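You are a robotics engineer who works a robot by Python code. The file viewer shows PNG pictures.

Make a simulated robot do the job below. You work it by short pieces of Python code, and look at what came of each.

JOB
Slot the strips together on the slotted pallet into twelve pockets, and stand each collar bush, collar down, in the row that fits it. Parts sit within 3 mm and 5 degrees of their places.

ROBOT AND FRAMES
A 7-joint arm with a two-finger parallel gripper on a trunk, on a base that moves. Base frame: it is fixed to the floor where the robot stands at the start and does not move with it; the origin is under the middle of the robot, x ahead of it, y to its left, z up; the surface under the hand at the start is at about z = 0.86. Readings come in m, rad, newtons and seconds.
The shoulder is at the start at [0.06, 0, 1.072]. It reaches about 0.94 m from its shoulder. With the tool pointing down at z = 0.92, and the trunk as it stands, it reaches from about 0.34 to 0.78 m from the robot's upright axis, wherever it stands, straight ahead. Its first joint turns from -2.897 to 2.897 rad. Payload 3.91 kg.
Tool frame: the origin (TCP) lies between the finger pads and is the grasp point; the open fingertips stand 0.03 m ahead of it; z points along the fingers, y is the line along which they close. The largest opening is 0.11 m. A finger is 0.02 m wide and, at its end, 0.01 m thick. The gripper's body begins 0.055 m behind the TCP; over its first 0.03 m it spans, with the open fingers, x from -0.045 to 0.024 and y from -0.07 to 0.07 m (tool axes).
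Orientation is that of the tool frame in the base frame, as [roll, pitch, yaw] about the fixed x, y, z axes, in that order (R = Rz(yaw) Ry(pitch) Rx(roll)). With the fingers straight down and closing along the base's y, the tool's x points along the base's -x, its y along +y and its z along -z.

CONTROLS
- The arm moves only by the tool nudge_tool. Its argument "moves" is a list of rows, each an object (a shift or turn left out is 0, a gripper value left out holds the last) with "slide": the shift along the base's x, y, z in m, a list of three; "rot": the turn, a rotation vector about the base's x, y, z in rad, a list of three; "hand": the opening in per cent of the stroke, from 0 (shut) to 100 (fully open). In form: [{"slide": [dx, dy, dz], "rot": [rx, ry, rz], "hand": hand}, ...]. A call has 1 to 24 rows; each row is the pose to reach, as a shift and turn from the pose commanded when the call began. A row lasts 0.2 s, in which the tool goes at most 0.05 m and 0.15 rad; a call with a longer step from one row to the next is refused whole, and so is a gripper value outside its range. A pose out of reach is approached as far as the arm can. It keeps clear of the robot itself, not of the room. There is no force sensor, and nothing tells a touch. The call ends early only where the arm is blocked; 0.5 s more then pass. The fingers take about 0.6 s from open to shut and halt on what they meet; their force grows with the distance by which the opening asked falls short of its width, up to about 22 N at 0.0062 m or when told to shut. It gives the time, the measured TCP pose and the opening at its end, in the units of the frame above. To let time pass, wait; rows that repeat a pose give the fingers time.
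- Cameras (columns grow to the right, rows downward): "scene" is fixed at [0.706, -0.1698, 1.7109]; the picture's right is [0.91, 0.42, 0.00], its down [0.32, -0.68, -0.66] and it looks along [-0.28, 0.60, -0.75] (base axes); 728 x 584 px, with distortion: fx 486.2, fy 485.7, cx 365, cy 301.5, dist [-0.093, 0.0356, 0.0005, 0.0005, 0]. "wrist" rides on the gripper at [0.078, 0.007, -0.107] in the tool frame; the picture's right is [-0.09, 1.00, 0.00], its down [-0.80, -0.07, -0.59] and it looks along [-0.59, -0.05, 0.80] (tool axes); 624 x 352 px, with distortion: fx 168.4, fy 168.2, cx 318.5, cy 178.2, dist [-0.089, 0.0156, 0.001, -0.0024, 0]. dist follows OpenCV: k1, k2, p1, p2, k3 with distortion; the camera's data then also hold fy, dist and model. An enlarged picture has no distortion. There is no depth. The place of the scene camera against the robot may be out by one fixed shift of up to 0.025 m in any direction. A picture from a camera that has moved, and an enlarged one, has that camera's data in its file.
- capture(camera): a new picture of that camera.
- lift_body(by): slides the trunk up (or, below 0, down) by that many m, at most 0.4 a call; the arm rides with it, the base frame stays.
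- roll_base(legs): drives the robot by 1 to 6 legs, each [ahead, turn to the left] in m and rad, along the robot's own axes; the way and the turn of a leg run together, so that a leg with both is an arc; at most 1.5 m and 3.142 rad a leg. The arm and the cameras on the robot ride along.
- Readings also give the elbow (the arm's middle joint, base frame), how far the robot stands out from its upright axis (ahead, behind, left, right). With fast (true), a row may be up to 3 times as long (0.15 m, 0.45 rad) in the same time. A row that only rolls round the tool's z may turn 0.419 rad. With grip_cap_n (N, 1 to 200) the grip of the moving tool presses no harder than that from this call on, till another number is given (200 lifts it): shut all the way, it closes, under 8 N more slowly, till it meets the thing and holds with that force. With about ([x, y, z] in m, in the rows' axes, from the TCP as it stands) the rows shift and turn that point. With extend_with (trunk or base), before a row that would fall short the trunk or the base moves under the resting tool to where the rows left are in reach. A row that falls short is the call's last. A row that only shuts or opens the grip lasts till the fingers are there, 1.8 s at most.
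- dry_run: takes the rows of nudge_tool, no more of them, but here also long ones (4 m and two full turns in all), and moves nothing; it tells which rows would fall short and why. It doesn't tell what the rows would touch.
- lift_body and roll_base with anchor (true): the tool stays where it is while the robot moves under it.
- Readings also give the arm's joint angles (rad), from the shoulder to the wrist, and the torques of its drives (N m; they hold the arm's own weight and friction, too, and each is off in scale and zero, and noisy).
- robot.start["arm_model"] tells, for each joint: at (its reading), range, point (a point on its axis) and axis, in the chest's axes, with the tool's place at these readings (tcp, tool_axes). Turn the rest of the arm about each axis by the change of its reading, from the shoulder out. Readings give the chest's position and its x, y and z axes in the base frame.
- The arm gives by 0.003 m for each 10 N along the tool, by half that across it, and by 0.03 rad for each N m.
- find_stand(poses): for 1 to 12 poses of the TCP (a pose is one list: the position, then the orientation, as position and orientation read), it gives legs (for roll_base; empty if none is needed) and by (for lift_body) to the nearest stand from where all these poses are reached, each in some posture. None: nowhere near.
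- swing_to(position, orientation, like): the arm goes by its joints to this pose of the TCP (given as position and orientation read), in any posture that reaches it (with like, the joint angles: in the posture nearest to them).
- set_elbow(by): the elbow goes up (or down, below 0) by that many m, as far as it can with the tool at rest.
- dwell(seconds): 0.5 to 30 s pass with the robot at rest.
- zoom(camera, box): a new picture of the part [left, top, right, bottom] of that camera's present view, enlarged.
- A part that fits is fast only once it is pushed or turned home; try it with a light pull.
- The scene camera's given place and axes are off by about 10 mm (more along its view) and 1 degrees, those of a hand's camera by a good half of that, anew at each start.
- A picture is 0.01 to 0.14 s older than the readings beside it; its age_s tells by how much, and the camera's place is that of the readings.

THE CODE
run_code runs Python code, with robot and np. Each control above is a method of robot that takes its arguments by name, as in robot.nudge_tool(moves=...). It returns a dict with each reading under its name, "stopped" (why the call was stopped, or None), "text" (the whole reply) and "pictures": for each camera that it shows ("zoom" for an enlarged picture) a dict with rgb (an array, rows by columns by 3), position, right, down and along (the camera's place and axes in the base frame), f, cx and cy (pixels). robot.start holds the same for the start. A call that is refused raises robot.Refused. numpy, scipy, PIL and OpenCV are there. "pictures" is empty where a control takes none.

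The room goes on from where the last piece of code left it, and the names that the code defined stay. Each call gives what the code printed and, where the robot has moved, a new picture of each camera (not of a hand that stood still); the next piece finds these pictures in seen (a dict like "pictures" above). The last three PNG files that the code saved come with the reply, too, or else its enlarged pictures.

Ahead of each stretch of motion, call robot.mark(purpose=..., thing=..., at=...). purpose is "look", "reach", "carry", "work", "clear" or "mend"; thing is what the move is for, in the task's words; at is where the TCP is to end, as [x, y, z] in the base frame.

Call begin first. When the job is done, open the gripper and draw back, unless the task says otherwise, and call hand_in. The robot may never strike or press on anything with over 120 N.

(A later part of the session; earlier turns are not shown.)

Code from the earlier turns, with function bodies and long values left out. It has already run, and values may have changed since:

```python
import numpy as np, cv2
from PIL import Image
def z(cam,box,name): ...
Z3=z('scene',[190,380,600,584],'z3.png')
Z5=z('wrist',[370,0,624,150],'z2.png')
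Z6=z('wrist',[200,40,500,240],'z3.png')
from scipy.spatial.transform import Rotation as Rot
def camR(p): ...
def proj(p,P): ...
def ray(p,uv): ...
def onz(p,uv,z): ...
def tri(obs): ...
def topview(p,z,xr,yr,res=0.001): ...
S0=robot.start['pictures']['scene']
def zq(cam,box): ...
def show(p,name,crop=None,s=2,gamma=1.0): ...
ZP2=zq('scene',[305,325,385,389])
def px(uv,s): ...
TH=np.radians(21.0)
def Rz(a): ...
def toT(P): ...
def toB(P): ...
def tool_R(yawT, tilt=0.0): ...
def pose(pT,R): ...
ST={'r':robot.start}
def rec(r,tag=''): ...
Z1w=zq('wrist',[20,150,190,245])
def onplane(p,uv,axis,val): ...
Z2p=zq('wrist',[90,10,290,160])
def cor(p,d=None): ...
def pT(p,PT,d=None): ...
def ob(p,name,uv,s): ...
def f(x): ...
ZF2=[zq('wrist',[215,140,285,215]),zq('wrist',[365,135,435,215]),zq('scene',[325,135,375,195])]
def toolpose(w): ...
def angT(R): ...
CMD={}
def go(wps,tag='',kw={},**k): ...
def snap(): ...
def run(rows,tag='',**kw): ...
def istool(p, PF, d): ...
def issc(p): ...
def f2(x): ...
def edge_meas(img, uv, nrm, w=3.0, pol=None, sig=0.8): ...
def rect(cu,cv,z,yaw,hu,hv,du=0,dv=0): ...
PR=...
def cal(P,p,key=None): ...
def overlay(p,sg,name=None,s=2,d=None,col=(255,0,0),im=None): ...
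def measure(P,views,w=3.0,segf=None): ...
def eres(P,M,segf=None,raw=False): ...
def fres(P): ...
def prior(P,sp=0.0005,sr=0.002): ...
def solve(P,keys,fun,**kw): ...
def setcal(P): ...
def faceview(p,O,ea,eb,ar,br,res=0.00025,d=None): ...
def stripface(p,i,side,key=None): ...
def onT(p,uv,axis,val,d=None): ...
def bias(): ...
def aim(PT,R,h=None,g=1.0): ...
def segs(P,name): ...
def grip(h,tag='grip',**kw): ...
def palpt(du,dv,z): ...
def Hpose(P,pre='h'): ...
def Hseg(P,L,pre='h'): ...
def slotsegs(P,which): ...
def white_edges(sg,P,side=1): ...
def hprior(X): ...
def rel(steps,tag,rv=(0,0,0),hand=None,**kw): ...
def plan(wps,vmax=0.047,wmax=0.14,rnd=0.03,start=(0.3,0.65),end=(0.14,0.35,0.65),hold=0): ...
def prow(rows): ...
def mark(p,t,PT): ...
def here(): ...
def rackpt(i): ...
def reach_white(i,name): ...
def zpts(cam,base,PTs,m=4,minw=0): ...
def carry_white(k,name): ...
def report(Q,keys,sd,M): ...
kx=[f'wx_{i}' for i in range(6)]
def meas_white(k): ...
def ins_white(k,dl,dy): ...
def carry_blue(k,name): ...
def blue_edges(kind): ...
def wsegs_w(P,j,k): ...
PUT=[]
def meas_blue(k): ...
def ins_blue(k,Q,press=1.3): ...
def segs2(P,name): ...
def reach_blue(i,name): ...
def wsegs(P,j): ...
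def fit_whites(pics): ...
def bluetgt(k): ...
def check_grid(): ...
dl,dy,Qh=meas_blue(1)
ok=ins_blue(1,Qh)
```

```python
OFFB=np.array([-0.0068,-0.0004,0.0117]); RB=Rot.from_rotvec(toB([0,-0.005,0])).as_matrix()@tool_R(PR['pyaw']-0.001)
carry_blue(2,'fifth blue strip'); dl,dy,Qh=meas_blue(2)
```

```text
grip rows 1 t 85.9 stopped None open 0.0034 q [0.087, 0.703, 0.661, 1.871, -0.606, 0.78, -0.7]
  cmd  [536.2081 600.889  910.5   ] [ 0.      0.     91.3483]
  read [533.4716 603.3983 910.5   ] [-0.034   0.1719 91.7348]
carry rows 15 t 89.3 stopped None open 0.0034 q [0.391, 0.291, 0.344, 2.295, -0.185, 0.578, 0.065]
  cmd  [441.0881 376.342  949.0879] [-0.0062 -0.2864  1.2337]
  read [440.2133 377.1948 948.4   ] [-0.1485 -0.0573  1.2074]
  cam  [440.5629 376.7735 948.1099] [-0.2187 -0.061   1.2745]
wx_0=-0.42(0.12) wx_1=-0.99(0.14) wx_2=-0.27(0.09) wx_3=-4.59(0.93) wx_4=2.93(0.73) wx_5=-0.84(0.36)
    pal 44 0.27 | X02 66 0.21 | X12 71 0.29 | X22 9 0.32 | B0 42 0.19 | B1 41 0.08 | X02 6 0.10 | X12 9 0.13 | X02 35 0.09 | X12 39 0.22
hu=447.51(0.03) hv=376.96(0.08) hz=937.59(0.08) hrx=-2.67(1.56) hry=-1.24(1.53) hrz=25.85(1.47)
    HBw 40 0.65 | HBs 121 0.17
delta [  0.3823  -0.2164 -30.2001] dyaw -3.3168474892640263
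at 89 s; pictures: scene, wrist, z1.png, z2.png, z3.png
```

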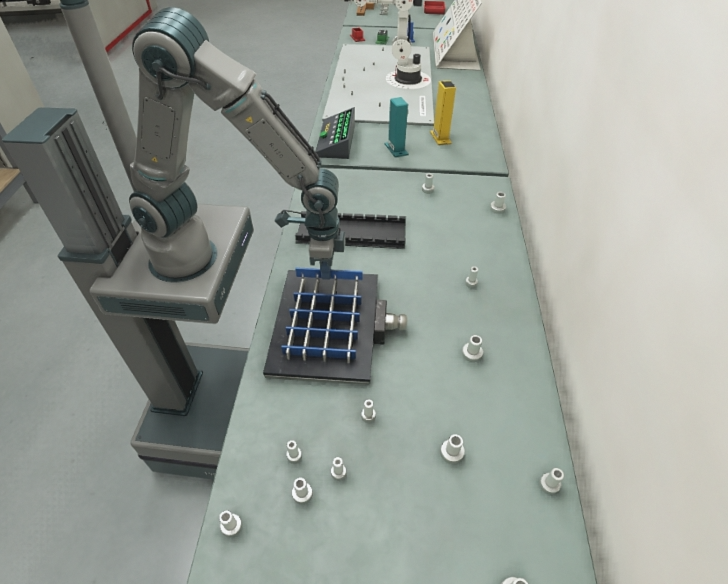

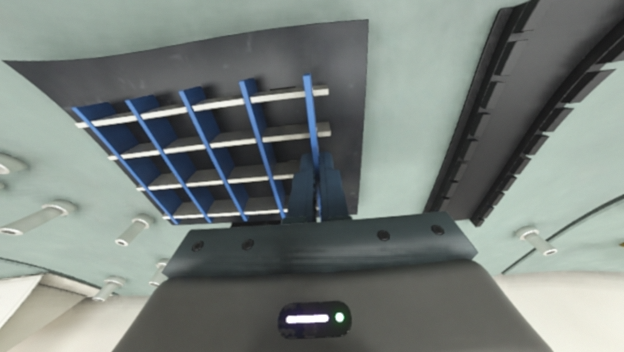

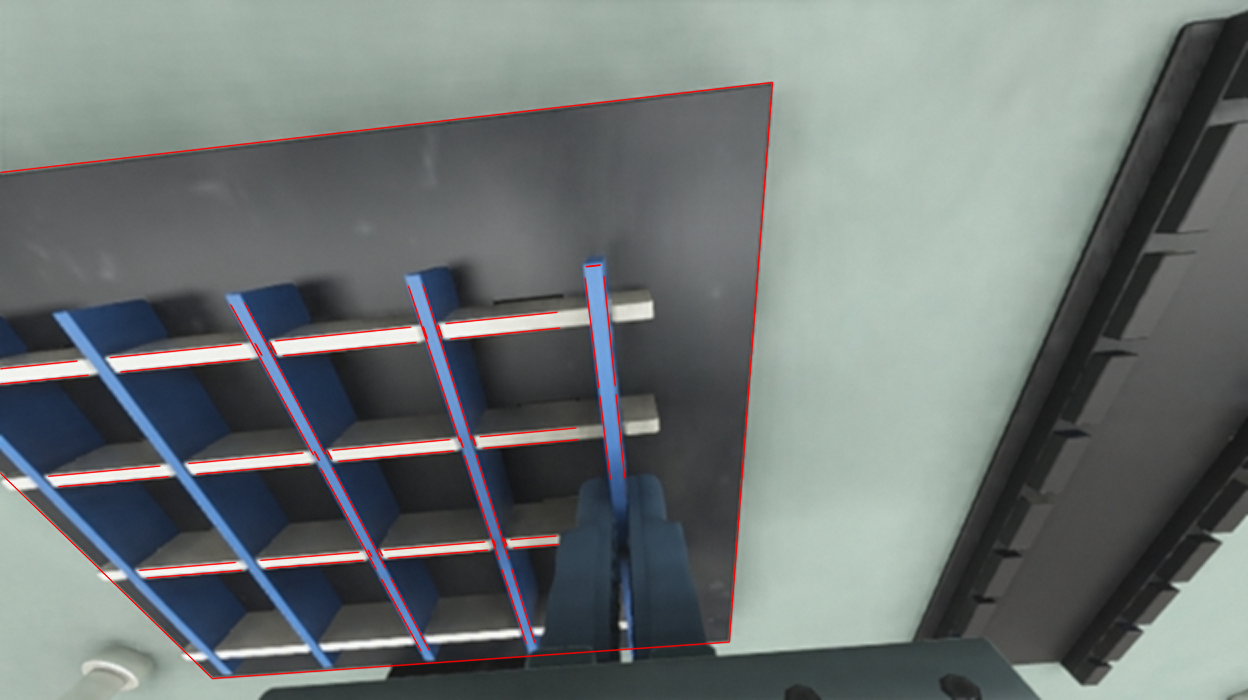

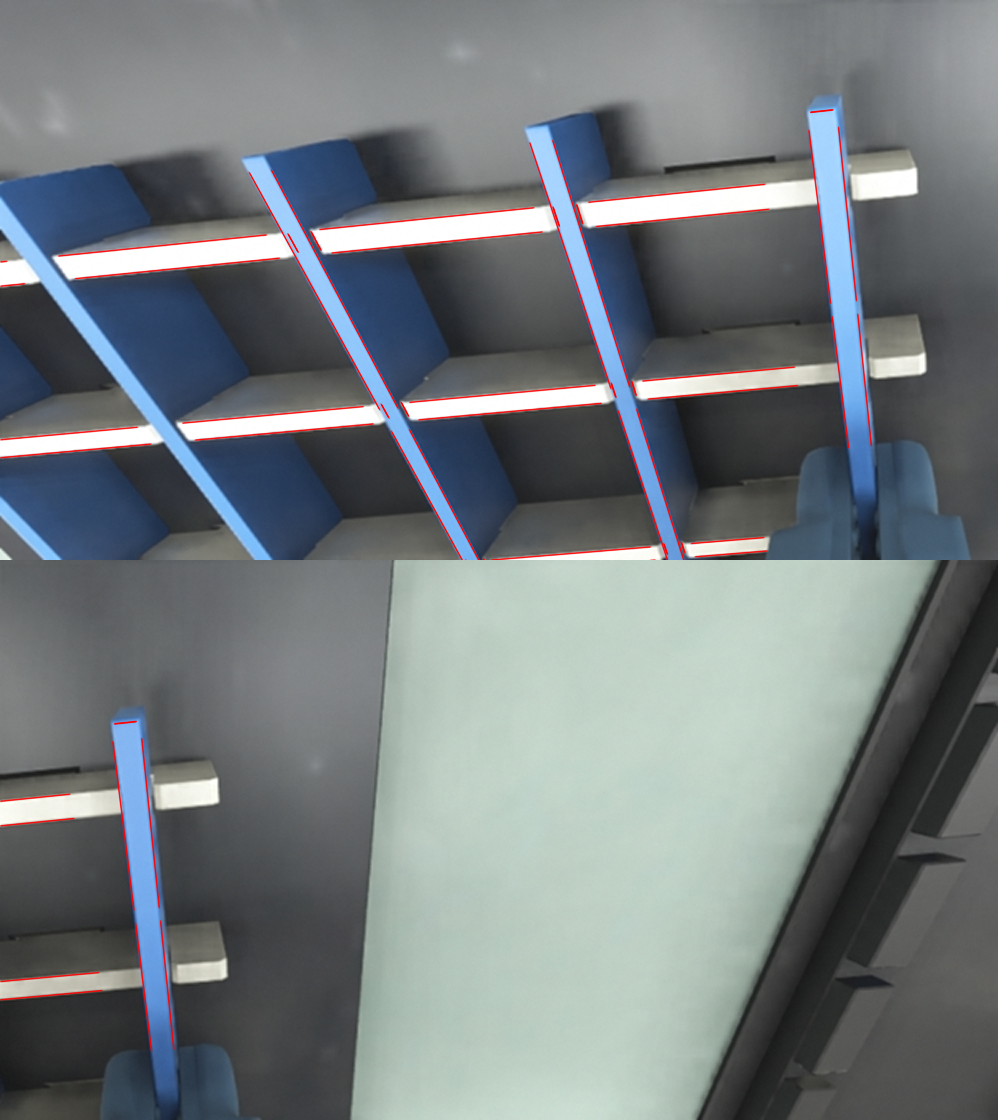

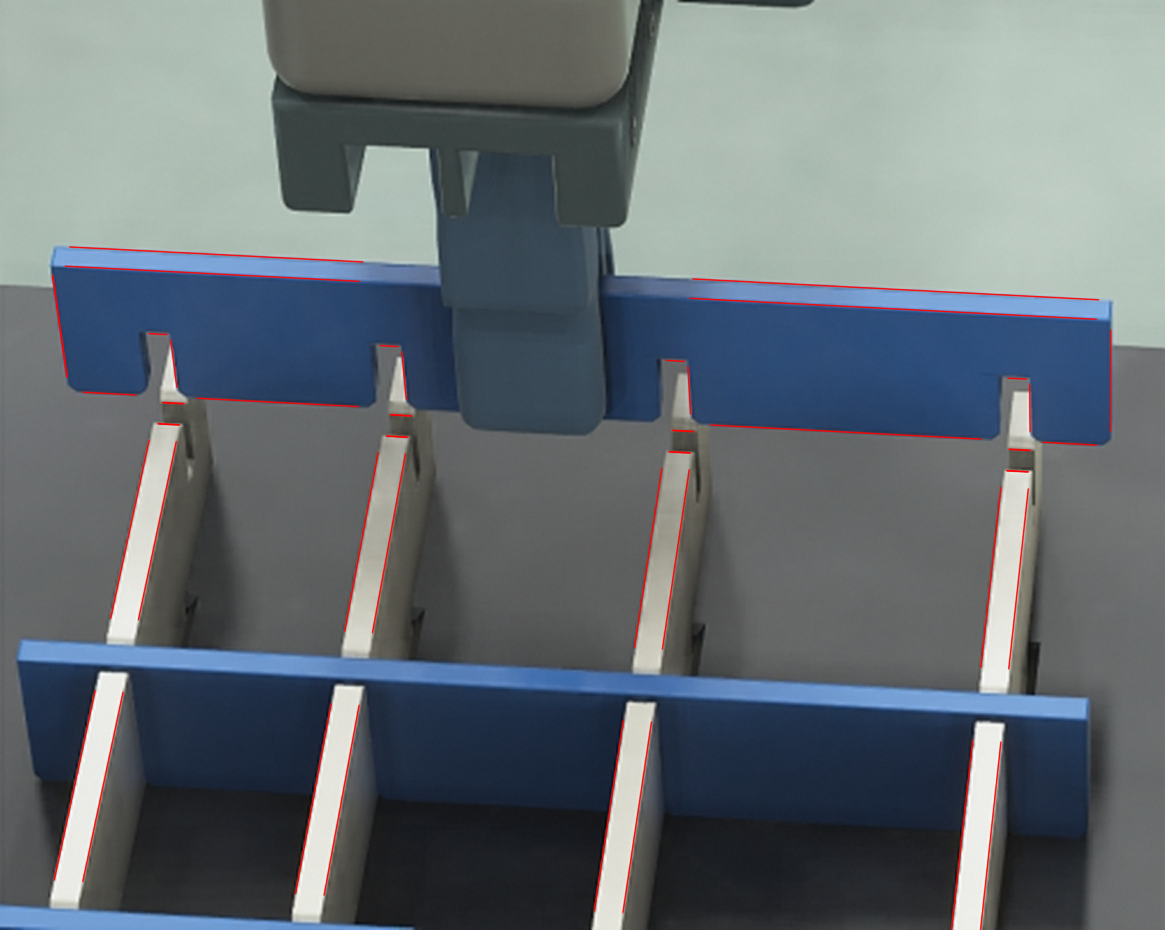

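```python
Qh['hv']+=0.0001
ok=ins_blue(2,Qh); print(ok)
BPX={1:(429,182),2:(499,200),3:(473,275),4:(474,347),5:(454,447),6:(553,479),7:(516,580),8:(369,409),9:(338,467),10:(293,450),11:(302,489),12:(229,522)}
BZ={}
for i,(a,b) in BPX.items():
    hw=24; b=min(b,583-19)
    BZ[i]=zq('scene',[a-hw,b-19,a+hw,b+19])
tiles=[cv2.resize(BZ[i]['rgb'],None,fx=0.5,fy=0.5,interpolation=cv2.INTER_AREA) for i in BPX]
for t_,i in zip(tiles,BPX): cv2.putText(t_,str(i),(5,20),0,0.7,(255,0,0),2)
Image.fromarray(np.vstack([np.hstack(tiles[j:j+4]) for j in (0,4,8)])).save('z1.png')
```

```text
move [  0.3923  -0.3036 -30.1937] [ 0.      0.9946 -1.9901]
ins rows 6 t 90.8 stopped None open 0.0031 q [0.389, 0.37, 0.346, 2.309, -0.267, 0.496, 0.14]
  cmd  [441.4803 376.0385 917.5942] [-0.005  -0.2294  1.1197]
  read [438.9855 377.3447 916.6   ] [-0.1485 -0.0573  1.2074]
hu=448.18(0.07) hz=907.32(0.02) hry=-0.20(0.37)
    HBt 89 0.33
seat err [ 0.2925  0.     -0.0676] [-0.49, -10.95, 0.96, -4.71, -0.09, 0.1, 0.03]
True
at 91 s; pictures: scene, wrist, z3.png, z1.png
```

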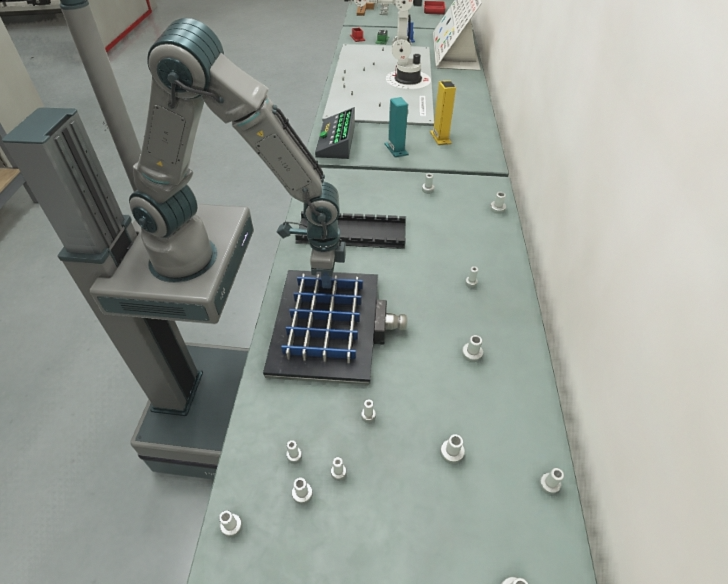

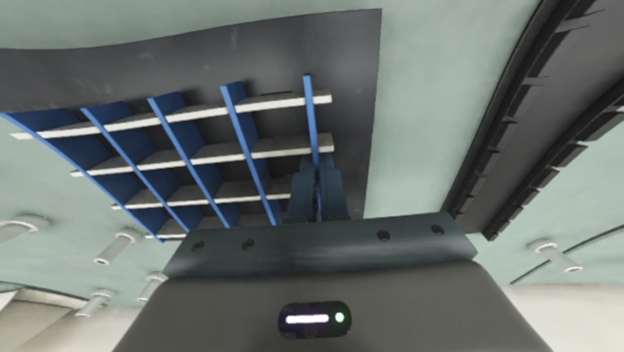

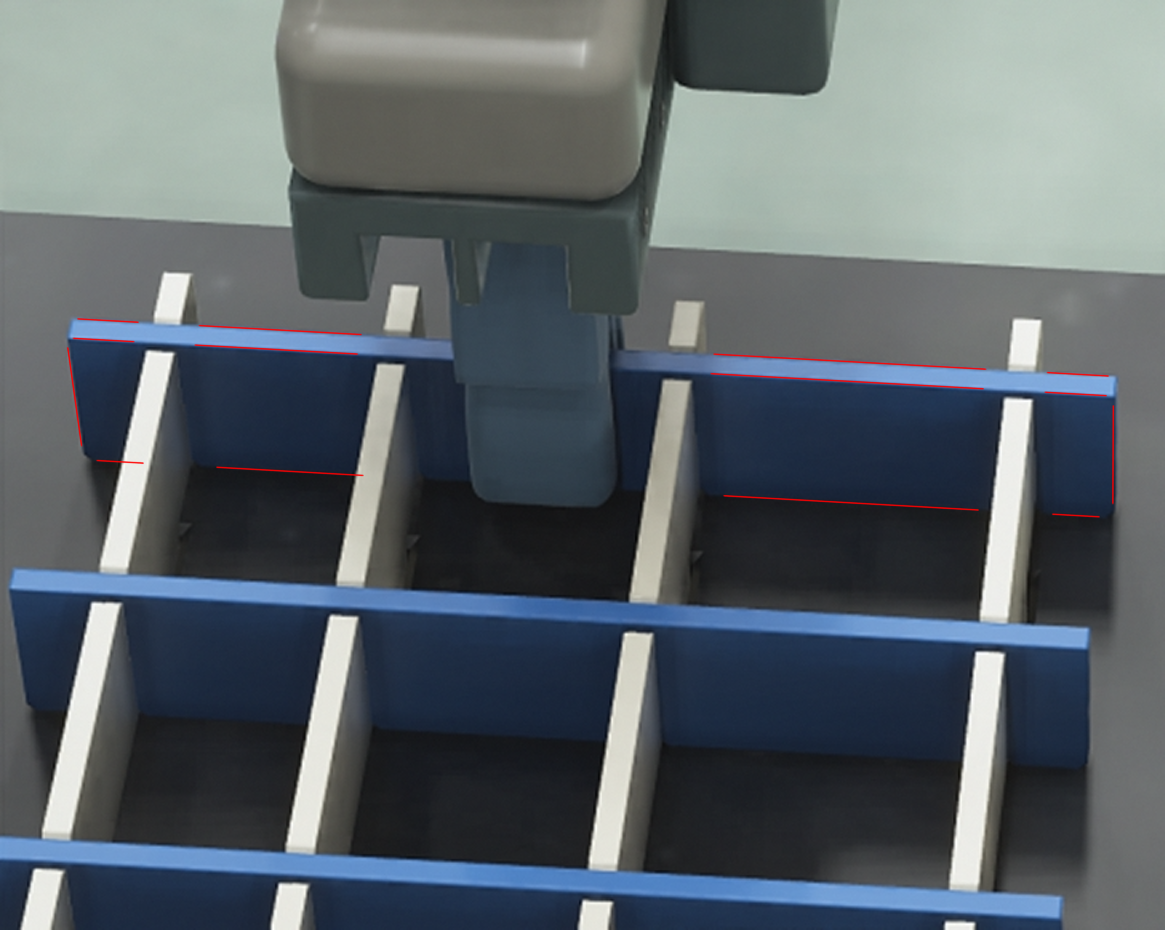

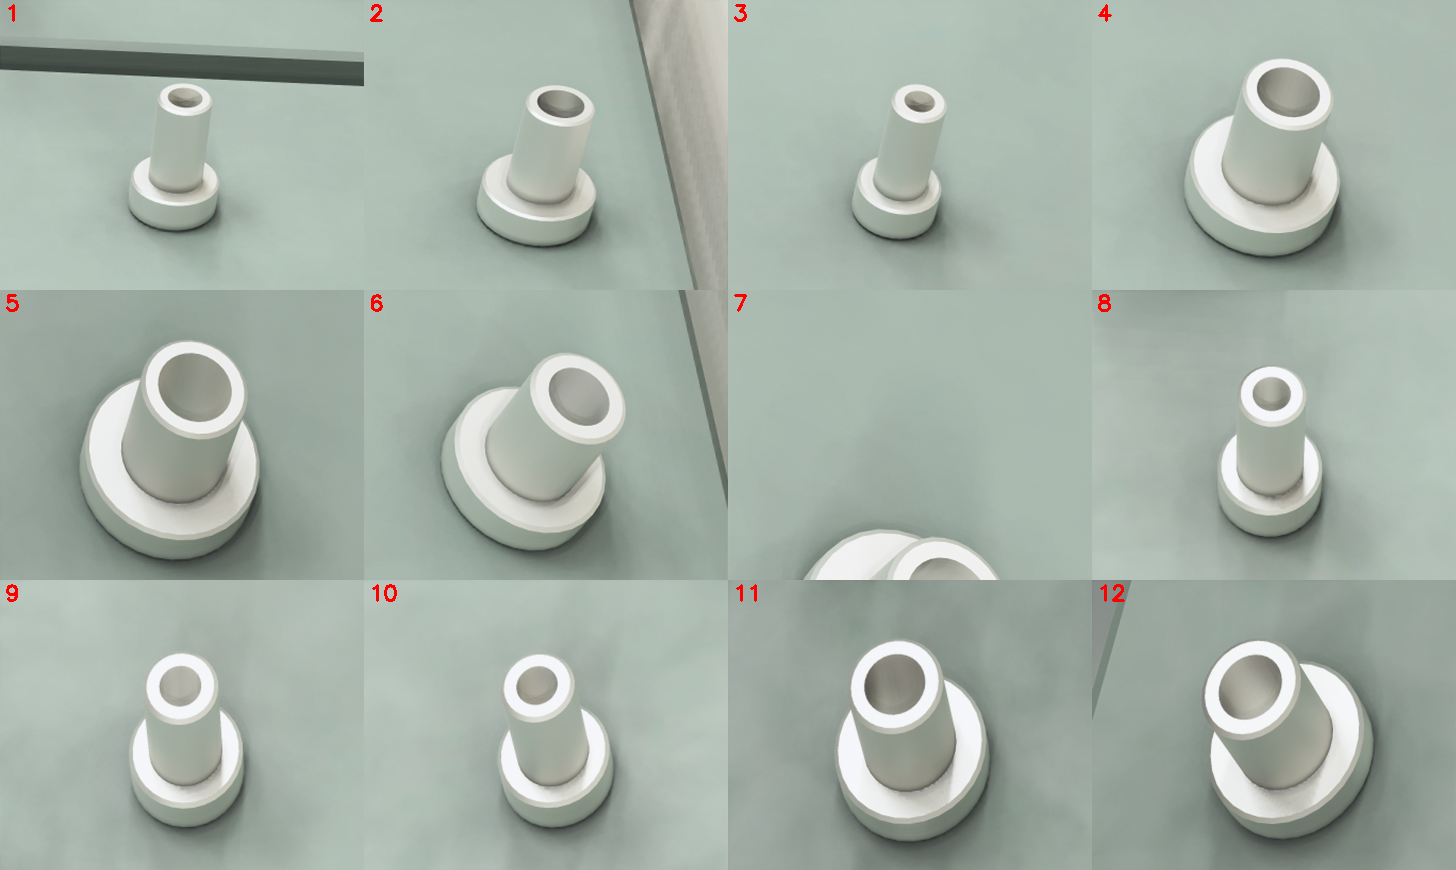

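```python
bore={1:(185,98),2:(560,102),3:(920,101),4:(1288,92),5:(195,387),6:(579,396),8:(1272,393),9:(180,686),10:(537,685),11:(894,684),12:(1249,687)}
def tilepx(i,uv):
    j=list(BPX).index(i); return px((uv[0]-364*(j%4),uv[1]-290*(j//4)),0.5)
BP={i:tilepx(i,uv) for i,uv in bore.items()}
wob={12:[(Z6,(109,73),1,'w0_')],10:[(Z6,(255,89),1,'w0_')],11:[(Z6,(214,141),1,'w0_')],9:[(Z6,(266,166),1,'w0_'),(Z2p,(108,663),2,'w2_')],8:[(Z6,(364,155),1,'w0_'),(Z5,(68,291),1,'w0_')],
     5:[(Z6,(347,257),1,'w0_')],4:[(Z6,(500,227),1,'w0_'),(Z5,(464,315),1,'w0_')],2:[(Z1w,(125,653),2,'w1_')],1:[(ZF2[1],(492,170),1,'w2_')],3:[(ZF2[0],(551,345),1,'w2_')]}
for i,L in wob.items():
    X,e=tri([(cor(BZ[i]),BP[i])]+[(cor(p,cal(PR,p,k)),px(uv,s_)) for p,uv,s_,k in L]); print(i,toT(X)*1000,np.round(np.array(e)*1000,1))
print(onT(ZP2,px([(886,739),(886,775),(884,810)],1.5),1,palpt(0.11,-0.1495,0)[1])*1000)
```

```text
12 [ 354.0683 -174.3863  907.6879] [0.7 0.7]
10 [437.9104 -38.1447 908.608 ] [0.1 0.1]
11 [ 465.2336 -107.742   911.7039] [0.2 0.2]
9 [523.2714 -62.6776 910.8816] [0.4 0.1 0.4]
8 [567.1064  57.9142 909.8256] [0.3 0.1 0.3]
5 [729.7419  -2.6143 908.5765] [0.2 0.2]
4 [719.1927 224.4663 978.0213] [61.4 38.7 93.5]
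2 [879.9717 752.4602 910.119 ] [0.4 0.4]
1 [678.3249 820.1074 911.1467] [0.1 0.1]
3 [786.4139 440.7284 911.4263] [0.2 0.2]
[[563.8101 129.4099 881.2876]
 [563.9547 129.4099 871.3259]
 [563.7939 129.4099 861.4474]]
at 91 s; pictures: none, as the robot has not moved
```

```python
ZT=0.8612
def circ(c,r,a0,a1,n):
    a=np.linspace(a0,a1,n+1); k=1/np.cos((a1-a0)/n/2)**0.67
    P=np.c_[c[0]+k*r*np.cos(a),c[1]+k*r*np.sin(a),np.full(n+1,c[2])]; return [(P[i],P[i+1]) for i in range(n)]
def bush_segs(P,cam,parts='bsoc'):
    u,v,z0=P['bu'],P['bv'],P['bz']; az=np.arctan2(cam[1]-v,cam[0]-u); L=[]
    if 'b' in parts: L+=circ((u,v,z0+0.05),P['rb'],0,2*np.pi,14)
    if 'o' in parts: L+=circ((u,v,z0+0.049),P['rs'],az+np.pi-1.3,az+np.pi+1.3,7)
    if 's' in parts:
        for sg in (-1,1):
            D=np.hypot(cam[0]-u,cam[1]-v); a=az+sg*np.arccos(min(1,P['rs']/D)); d=P['rs']*np.array([np.cos(a),np.sin(a),0]); L.append((np.array([u,v,z0+0.03])+d,np.array([u,v,z0+0.047])+d))
    if 'c' in parts: L+=circ((u,v,z0+0.001),P['rc'],az-1.45,az+1.45,10)
    return L
SC=toT(cor(S0)['position'])
SIZES={'S':(0.0135,0.008,0.0045),'M':(0.0175,0.0105,0.007),'L':(0.0215,0.0125,0.009)}
guess={1:'M',2:'L',3:'S',4:'L',5:'L',6:'M',8:'S',9:'S',10:'S',11:'M',12:'M'}
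BU={}; tiles=[]
for i in BPX:
    if i==7: tiles.append(np.zeros((290,364,3),np.uint8)); continue
    X=toT(onz(cor(BZ[i]),BP[i],ZT+0.05))[0]; rc,rs,rb=SIZES[guess[i]]
    P=dict(PR,bu=X[0],bv=X[1],bz=ZT,rc=rc,rs=rs,rb=rb); sf=lambda P,n:bush_segs(P,SC)
    ks=['bu','bv','rb','rs','rc']
    for w in (14,8,4,3):
        M=measure(P,[(BZ[i],None,['x'])],w,sf); sd=solve(P,ks,lambda X:np.concatenate(eres(X,M,sf))*0.3)
    print(i,' '.join(f'{k}={P[k]*1000:.1f}' for k in ks),np.median(np.abs(eres(P,M,sf,raw=True)[0])))
    BU[i]=P; tiles.append(cv2.resize(overlay(BZ[i],sf(P,''),None,1),None,fx=0.5,fy=0.5,interpolation=cv2.INTER_AREA))
Image.fromarray(np.vstack([np.hstack(tiles[j:j+4]) for j in (0,4,8)])).save('z1.png')
print('7:',toT(onz(cor(Z3),[(582,537)],ZT+0.05)),toT(onz(cor(Z3),[(574,548)],ZT+0.01)))
```

```text
1 bu=678.3 bv=820.5 rb=7.0 rs=10.9 rc=20.4 0.5614433917897402
2 bu=879.7 bv=750.7 rb=9.0 rs=13.1 rc=24.1 0.6820131068290116
3 bu=786.1 bv=440.7 rb=5.0 rs=9.0 rc=15.5 0.3402471343315714
4 bu=777.5 bv=228.2 rb=9.0 rs=12.9 rc=23.1 0.5044650138886739
5 bu=729.3 bv=-3.7 rb=9.0 rs=12.4 rc=22.6 0.5835668067939606
6 bu=904.5 bv=-51.5 rb=7.0 rs=11.0 rc=18.7 0.407362569865788
8 bu=567.1 bv=57.3 rb=5.0 rs=8.5 rc=14.7 0.4265218610243334
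9 bu=523.7 bv=-62.7 rb=5.0 rs=8.3 rc=14.6 0.5774001549080331
10 bu=438.3 bv=-39.3 rb=5.0 rs=8.4 rc=14.7 0.4700558190360189
11 bu=465.1 bv=-107.6 rb=7.0 rs=10.4 rc=18.5 0.35718313726873907
12 bu=354.6 bv=-175.4 rb=7.0 rs=10.4 rc=18.4 0.4660608922196311
7: [[ 0.8197 -0.2346  0.9112]] [[ 0.8226 -0.2356  0.8712]]
at 91 s; pictures: z1.png
```

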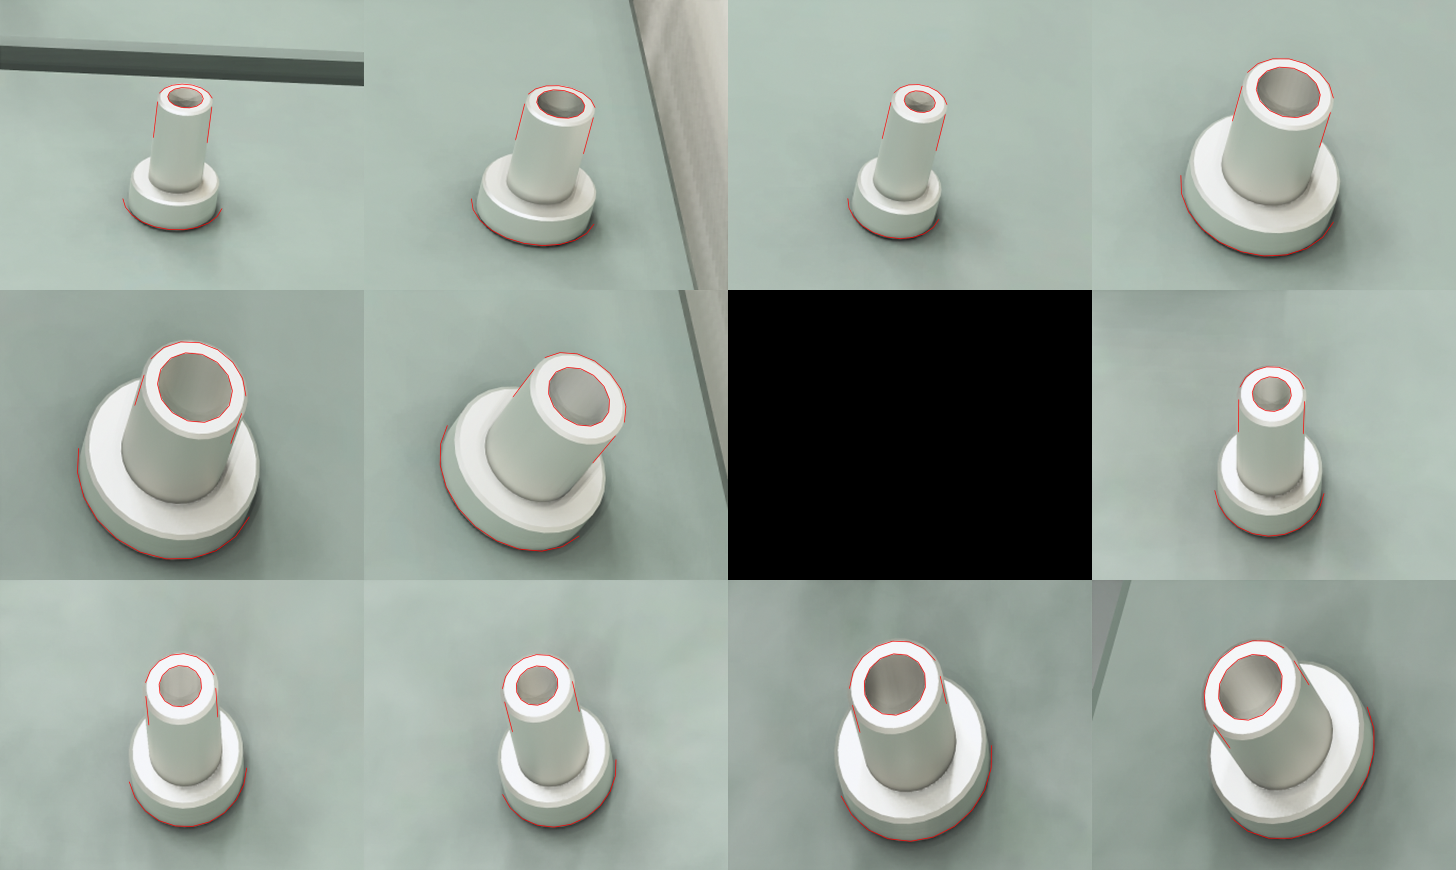

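```python
KIND={1:'M',2:'L',3:'S',4:'L',5:'L',6:'M',7:'L',8:'S',9:'S',10:'S',11:'M',12:'M'}
def bush_segs(P,cam,parts='bosctk'):
    u,v,z0=P['bu'],P['bv'],P['bz']; az=np.arctan2(cam[1]-v,cam[0]-u); L=[]; H=P['bH']; Hc=P['bHc']; ch=0.001
    rb=P['rb']; rs=rb+P['drs']; rc=2*rb+P['drc']; D=np.hypot(cam[0]-u,cam[1]-v)
    if 'b' in parts: L+=circ((u,v,z0+H),rb,0,2*np.pi,14)
    if 'o' in parts: L+=circ((u,v,z0+H-ch),rs,az+np.pi-1.3,az+np.pi+1.3,7)
    for key,r_,za,zb in (('s',rs,0.03,H-0.003),('k',rc,ch,Hc-ch)):
        if key in parts:
            for sg in (-1,1):
                a=az+sg*np.arccos(min(1,r_/D)); d=r_*np.array([np.cos(a),np.sin(a),0]); L.append((np.array([u,v,z0+za])+d,np.array([u,v,z0+zb])+d))
    if 'c' in parts: L+=circ((u,v,z0+ch),rc,az-1.45,az+1.45,10)
    if 't' in parts: L+=circ((u,v,z0+Hc-ch),rc,az+1.6,az+2.2,2)+circ((u,v,z0+Hc-ch),rc,az-2.2,az-1.6,2)
    if 'bx' in P:
        R=Rot.from_rotvec([P['bx'],P['by'],0]).as_matrix(); o=np.array([u,v,z0]); L=[((A-o)@R.T+o,(B-o)@R.T+o) for A,B in L]
    return L
G=dict(PR,bz=0.8605,bH=0.0505,bHc=0.012,drs=0.0035,drc=0.004)
ids=[i for i in BPX if i!=7]
for i in ids: G[f'U{i}']=BU[i]['bu'];G[f'V{i}']=BU[i]['bv']
RBK={'S':0.005,'M':0.007,'L':0.009}
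def sfG(P,n):
    i=int(n[1:]); return bush_segs(dict(P,bu=P[f'U{i}'],bv=P[f'V{i}'],rb=RBK[KIND[i]]),SC)
VB=[(BZ[i],None,[f'x{i}']) for i in ids]
ks=['bH','bHc','drs','drc']+[f'{a}{i}' for i in ids for a in 'UV']
for w in (8,5,3):
    M=measure(G,VB,w,sfG); sd=solve(G,ks,lambda X:np.concatenate(eres(X,M,sfG))*0.4)
print(' '.join(f'{k}={G[k]*1000:.1f}' for k in ks))
tiles=[cv2.resize(overlay(BZ[i],sfG(G,f'x{i}'),None,1),None,fx=0.5,fy=0.5,interpolation=cv2.INTER_AREA) for i in ids]+[np.zeros((290,364,3),np.uint8)]
Image.fromarray(np.vstack([np.hstack(tiles[j:j+4]) for j in (0,4,8)])).save('z1.png')
ZC=zq('scene',[180,190,320,335]);show(ZC,'z2.png',s=1.5)
```

```text
bH=51.9 bHc=13.9 drs=3.4 drc=3.9 U1=678.1 V1=818.8 U2=879.4 V2=749.2 U3=785.8 V3=439.6 U4=777.4 V4=227.4 U5=729.1 V5=-4.3 U6=904.1 V6=-52.0 U8=567.1 V8=56.7 U9=523.7 V9=-63.2 U10=438.5 V10=-39.9 U11=465.2 V11=-108.0 U12=354.9 V12=-175.7
at 91 s; pictures: z1.png, z2.png
```

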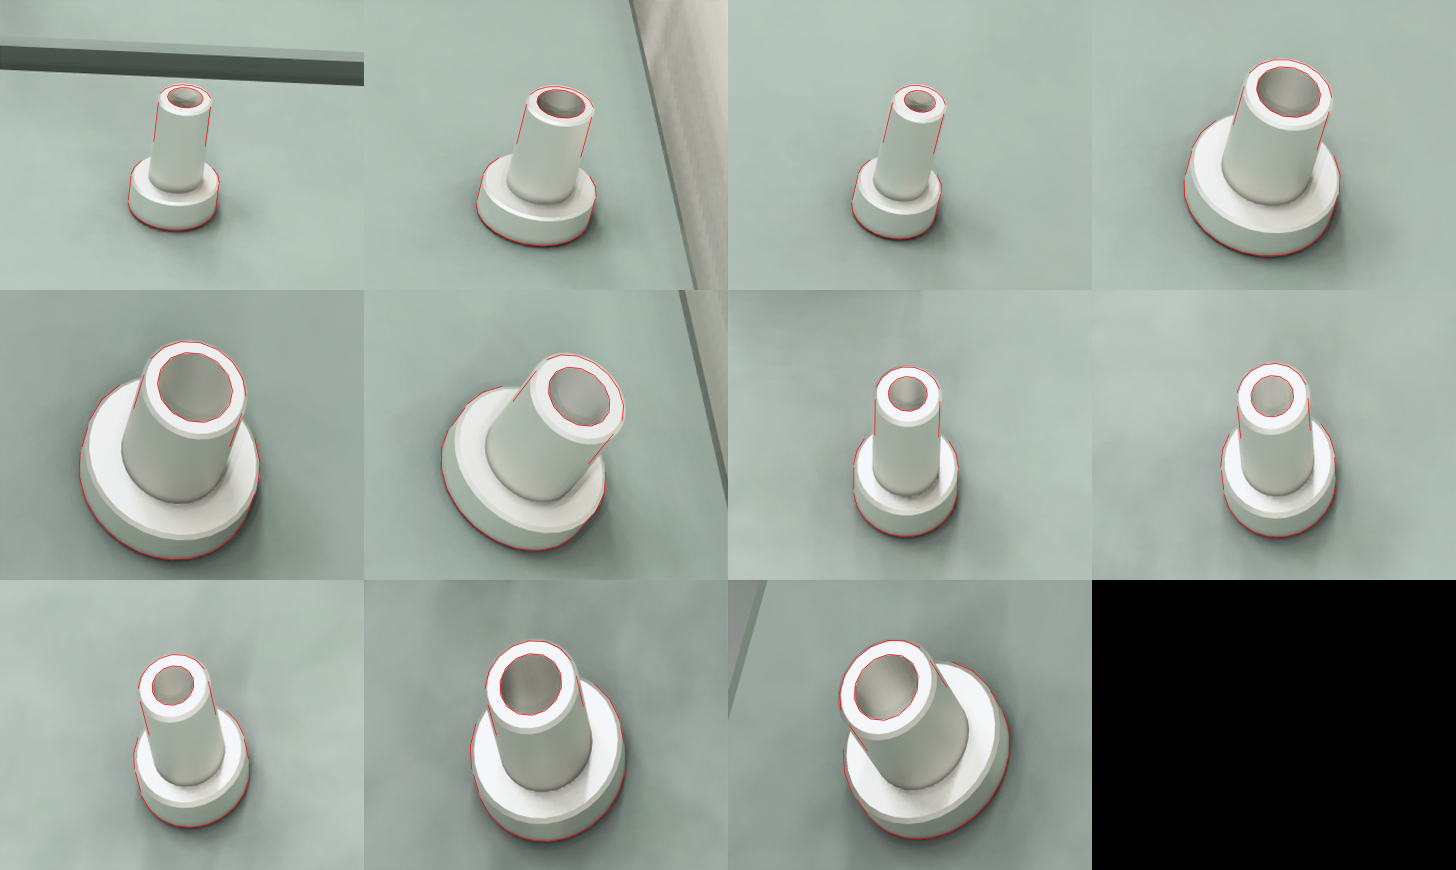

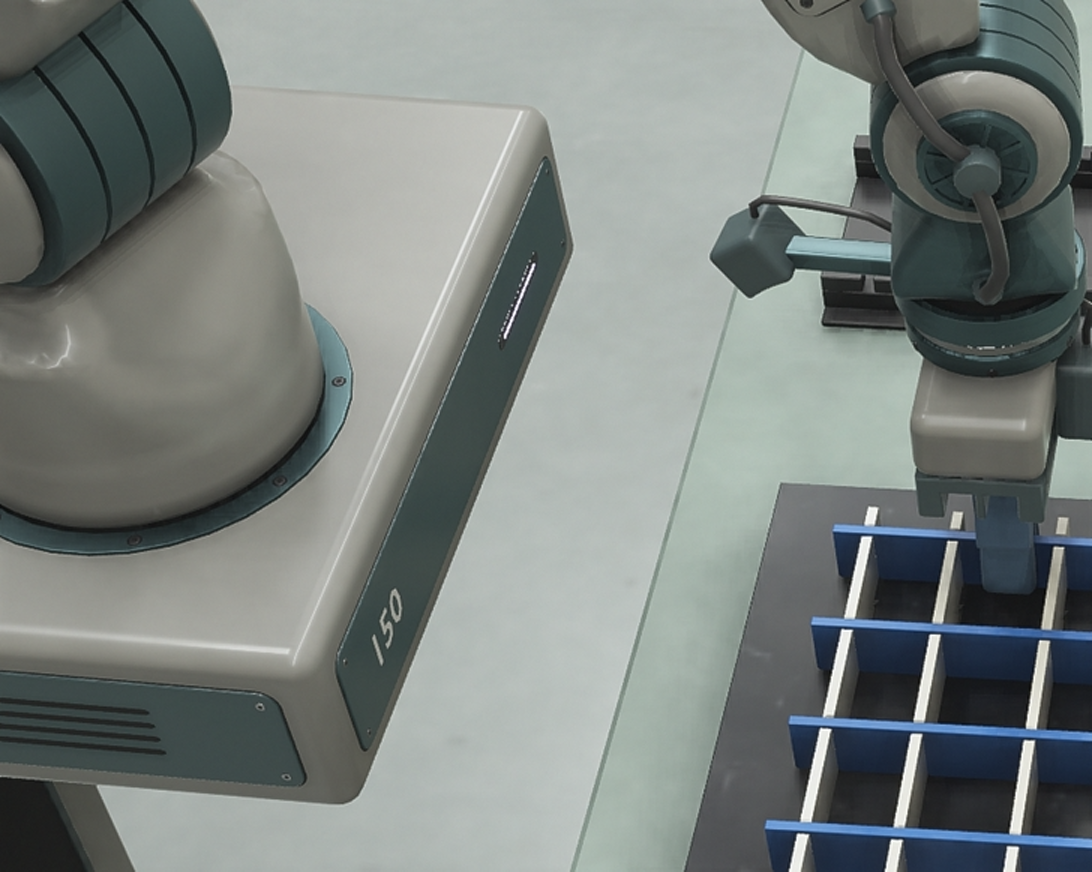

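```python
print('chest front',toT(onz(cor(ZC),px([(545,115),(325,670)],1.5),0.912)),'bench edge',toT(onz(cor(ZC),px([(800,55),(572,868)],1.5),0.859)))
BPOS={i:np.array([G[f'U{i}'],G[f'V{i}']]) for i in ids}; BPOS[7]=np.array([0.8205,-0.2352])
ZTB=0.8605; BH=0.052
PR.update(bH=0.052,bHc=0.014,drs=0.0035,drc=0.004)
OFF=np.array([0.0009,-0.0004,0.0002])
def tcp_for(bottom,R,dep=0.0095):
    Rt=Rz(-TH)@R; return np.asarray(bottom)+[0,0,BH-dep]-0.0205*Rt[:,2]+OFF
def pct(m): return m/0.11*100
def dia(i): return 2*(RBK[KIND[i]]+0.0035)
R0=tool_R(PR['pyaw'])
def chk(rows):
    t=robot.dry_run(moves=rows)['text']; assert t.startswith('every'),t
def plan_reach(i,R=R0,dep=0.0095,zt=0.982,zb=0.965,via=[]):
    c=here(); g=tcp_for(np.r_[BPOS[i],ZTB],R,dep); h=pct(dia(i)+0.014)
    return plan([([c[0],c[1],zt],CMD['R'])]+via+[([g[0],g[1],zb+g[2]-0.9237],R,h),(g,R,h)],rnd=0.02,start=(0.35,0.55)),g
def meas_pick(i):
    W=snap(); tp=here()-OFF; Rt=Rz(-TH)@CMD['R']
    P=dict(PR,bu=BPOS[i][0],bv=BPOS[i][1],bz=ZTB,rb=RBK[KIND[i]])
    b=zq('wrist',[245,115,385,215]); cam=toT(cor(b)['position']); sf=lambda P,n:bush_segs(P,cam,'bc')
    for w in (14,8,4,3):
        M=measure(P,[(b,None,['x'])],w,sf); solve(P,['bu','bv'],lambda X:np.concatenate(eres(X,M,sf))*0.3)
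    o=(np.array([P['bu'],P['bv'],ZTB+BH-0.0095])-toT(ST['p']))@(Rz(-TH)@ST['R'])
    print('bush seen at',P['bu']*1000,P['bv']*1000,'map',BPOS[i]*1000,'in tool',o*1000,'res',np.median(np.abs(eres(P,M,sf,raw=True)[0])))
    overlay(b,sf(P,''),'z1.png',1.5); return o
PUT.append(2)
mark('clear','fifth blue strip',here()); grip(18,'open')
rows,g=plan_reach(3,zt=0.966); chk(rows)
mark('reach','small collar bush',g); run(rows,'reach b3')
o=meas_pick(3)
```

```text
chest front [[0.1942 0.6153 0.912 ]
 [0.1965 0.2779 0.912 ]] bench edge [[0.2809 0.7416 0.859 ]
 [0.2928 0.2343 0.859 ]]
open rows 1 t 91.4 stopped None open 0.0194 q [0.387, 0.374, 0.344, 2.309, -0.269, 0.494, 0.141]
  cmd  [441.4803 376.0385 917.5942] [-0.005  -0.2294  1.1197]
  read [440.3925 377.6616 917.    ] [-0.1485  0.0573  1.2074]
reach b3 rows 13 t 94.5 stopped None open 0.0301 q [0.051, 1.152, 0.291, 0.737, -0.279, 1.281, 0.124]
  cmd  [786.7421 439.1905 923.7   ] [0.    0.    1.291]
  read [785.617  441.2689 922.8   ] [-0.0913  0.0573  1.2074]
  cam  [786.9716 439.0318 921.9763] [-0.1377  0.0299  1.2664]
bush seen at 785.4439998234787 440.5673519498833 map [785.8421 439.5905] in tool [ 1.4834  1.6145 18.9733] res 0.7973328089904952
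at 94 s; pictures: scene, wrist, z1.png
```

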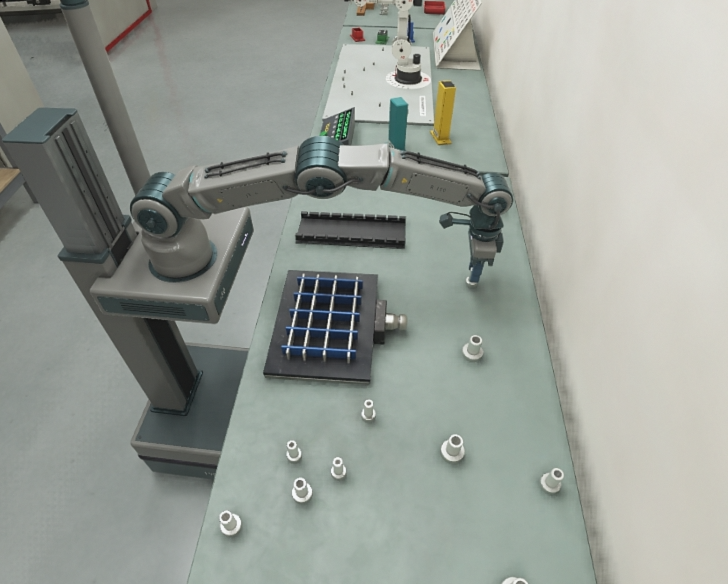

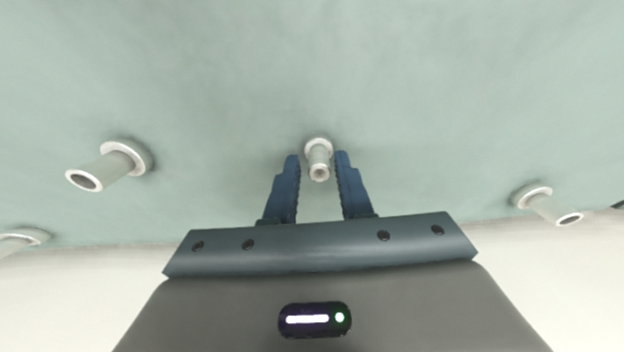

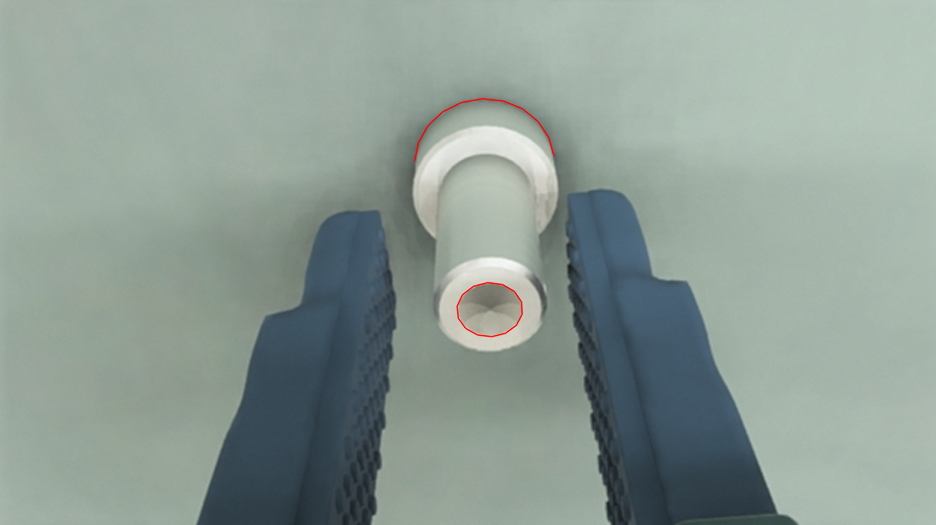

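```python
check_grid()
ROW={'S':0,'M':1,'L':2}
def pocket(kind,j):
    r=ROW[kind]; dv=(j-1.5)*0.05
    U=np.array([[PR[f'W{q}u']-dv*np.sin(PR[f'W{q}rz']),PR[f'W{q}v']+dv] for q in (r,r+1)]).mean(0)
    return np.r_[U,PR['pz']]
HOV=0.031
def carry_bush(i,j,R=R0,dep=0.0095,inh=np.zeros(3),zt=0.950,via=[]):
    grip(0); Rp=CMD['R']
    c=here(); g=tcp_for(pocket(KIND[i],j),R,dep)-inh; dz=zt-PR['pz']
    mark('carry',{'S':'small','M':'medium','L':'large'}[KIND[i]]+' collar bush',g)
    dirn=np.r_[g[:2]-c[:2],0]; dirn/=np.linalg.norm(dirn)
    rows=plan([(c+[0,0,0.03],Rp),(c+dirn*0.09+[0,0,zt-ZTB],Rp)]+via+[(g+[0,0,dz],R),(g+[0,0,HOV],R)],rnd=0.02,end=(0.14,0.35,0.6))
    chk(rows); return run(rows,'carry b%d'%i)
def gridsegs(P):
    L=[]
    for j in range(4):
        L+=Hseg(P,[((n,a0+2,0),(n,a0+38,0)) for a0 in (-95,-45,5,55) for n in (-2.03,2.03)],f'W{j}')
    for k in range(-2,3):
        L+=Hseg(P,[((x0,y,0),(x1,y,0)) for x0,x1 in ((-76,-66),(-60,-32),(-26,10),(16,60)) for y in (-2,2)],f'B{k}')
    return L
def meas_bush(i,j,dep=0.0095,inh=np.zeros(3)):
    W=snap(); Q=dict(PR); [Q.__setitem__(a,0.0) for a in kx]; Q['wx_3']=-0.003;Q['wx_0']=-0.0005;Q['wx_1']=-0.0007
    t=pocket(KIND[i],j); h=t+(here()-(tcp_for(t,CMD['R'],dep)-inh)); h[:2]+=0.4*(toT(ST['p'])-here()+OFF)[:2]
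    Q.update(bu=h[0],bv=h[1],bz=h[2],rb=RBK[KIND[i]],bx=0.0,by=0.0)
    a=zq('wrist',[110,0,520,230]); b=zq('wrist',[245,100,385,200]); m=zq('wrist',[190,50,440,200])
    e=zpts('scene',S0,[h+[-0.04,0,0.055],h+[0.04,0,0.055],h+[-0.04,-0.04,-0.015],h+[0.04,-0.04,-0.015]],1)
    def sf(P,n):
        if n=='grid': return gridsegs(P)
        if n=='bw': return bush_segs(P,cam,'bck')
        if n=='bs': return bush_segs(P,SC,'ck')
        return segs2(P,n)
    Vp=[(a,'wx_',['pal']),(m,'wx_',['grid'])]
    for w,V in ((5,Vp[:1]),(4,Vp),(3,Vp),(2,Vp)):
        M=measure(Q,V,w,sf); sd=solve(Q,kx,lambda X:np.concatenate(eres(X,M,sf)+[prior(X,0.001,0.0025)]))
    print(' '.join(f'{k}={Q[k]*1000:.2f}' for k in kx),[round(float(np.median(np.abs(x))),2) for x in eres(Q,M,sf,raw=True)])
    dd=cal(Q,a,'wx_'); cam=toT(cor(a,dd)['position']); kb=['bu','bv','bz','bx','by']
    for w in (12,7,4,3):
        M=measure(Q,[(b,'wx_',['bw']),(e,None,['bs'])],w,sf); sd=solve(Q,kb,lambda X:np.concatenate([x*0.5 for x in eres(X,M,sf)]+[[X['bx']/0.01,X['by']/0.01,(X['bz']-h[2])/0.001]]))
    print(' '.join(f'{k}={Q[k]*1000:.2f}({sd[k]:.2f})' for k in kb),[(len(x),round(float(np.median(np.abs(x))),2)) for x in eres(Q,M,sf,raw=True)])
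    dl=(t-[Q['bu'],Q['bv'],Q['bz']])*1000; print('delta',dl)
    overlay(m,sf(Q,'grid')+sf(Q,'bw'),'z1.png',2,d=dd)
    overlay(e,sf(Q,'bs')+sf(Q,'grid'),'z3.png',1.2)
    return dl,Q
inh=np.array([-0.001,0,0])
carry_bush(3,3,inh=inh); dl,Qb=meas_bush(3,3,inh=inh)
```

```text
0 off [-0.2254  0.0286] 24.113391673872083 0.14764450354087058
1 off [-0.2499  0.0681] 24.294097597694485 0.11777782865460452
2 off [-0.2584  0.1319] 24.753114082424112 0.16811811620193456
3 off [-0.2817  0.1719] 25.064850628736146 0.22223641557039917
blue 0 [-0.1683  0.      0.278 ] -3.0866743636165452
blue -1 [-0.0669  0.      0.341 ] -0.8979769857055042
blue -2 [-0.0542  0.      0.2729] -0.2720109444319693
blue 1 [-0.1004  0.      0.4142] -2.010852174398347
blue 2 [0.0609 0.     0.103 ] -0.11405073174821058
grip rows 1 t 95.0 stopped None open 0.0169 q [0.051, 1.152, 0.291, 0.737, -0.279, 1.279, 0.124]
  cmd  [786.7421 439.1905 923.7   ] [0.    0.    1.291]
  read [785.6887 441.4557 922.9   ] [-0.0913  0.0573  1.2074]
carry b3 rows 13 t 98.0 stopped None open 0.0169 q [0.497, 0.155, 0.346, 2.368, -0.093, 0.628, -0.112]
  cmd  [404.4724 350.0134 975.5879] [0.    0.    1.291]
  read [403.0823 352.4583 975.6   ] [-0.0913  0.0573  1.2074]
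  cam  [403.8734 351.4822 974.881 ] [-0.0702  0.0203  1.3832]
wx_0=-1.21 wx_1=0.14 wx_2=-0.67 wx_3=-2.18 wx_4=0.31 wx_5=-0.50 [0.17, 0.27]
bu=403.17(0.04) bv=350.47(0.07) bz=912.61(0.07) bx=6.80(1.87) by=3.51(1.95) [(26, 0.19), (22, 0.16)]
delta [ -0.5945  -0.052  -31.2192]
at 98 s; pictures: scene, wrist, z2.png, z1.png, z3.png
```

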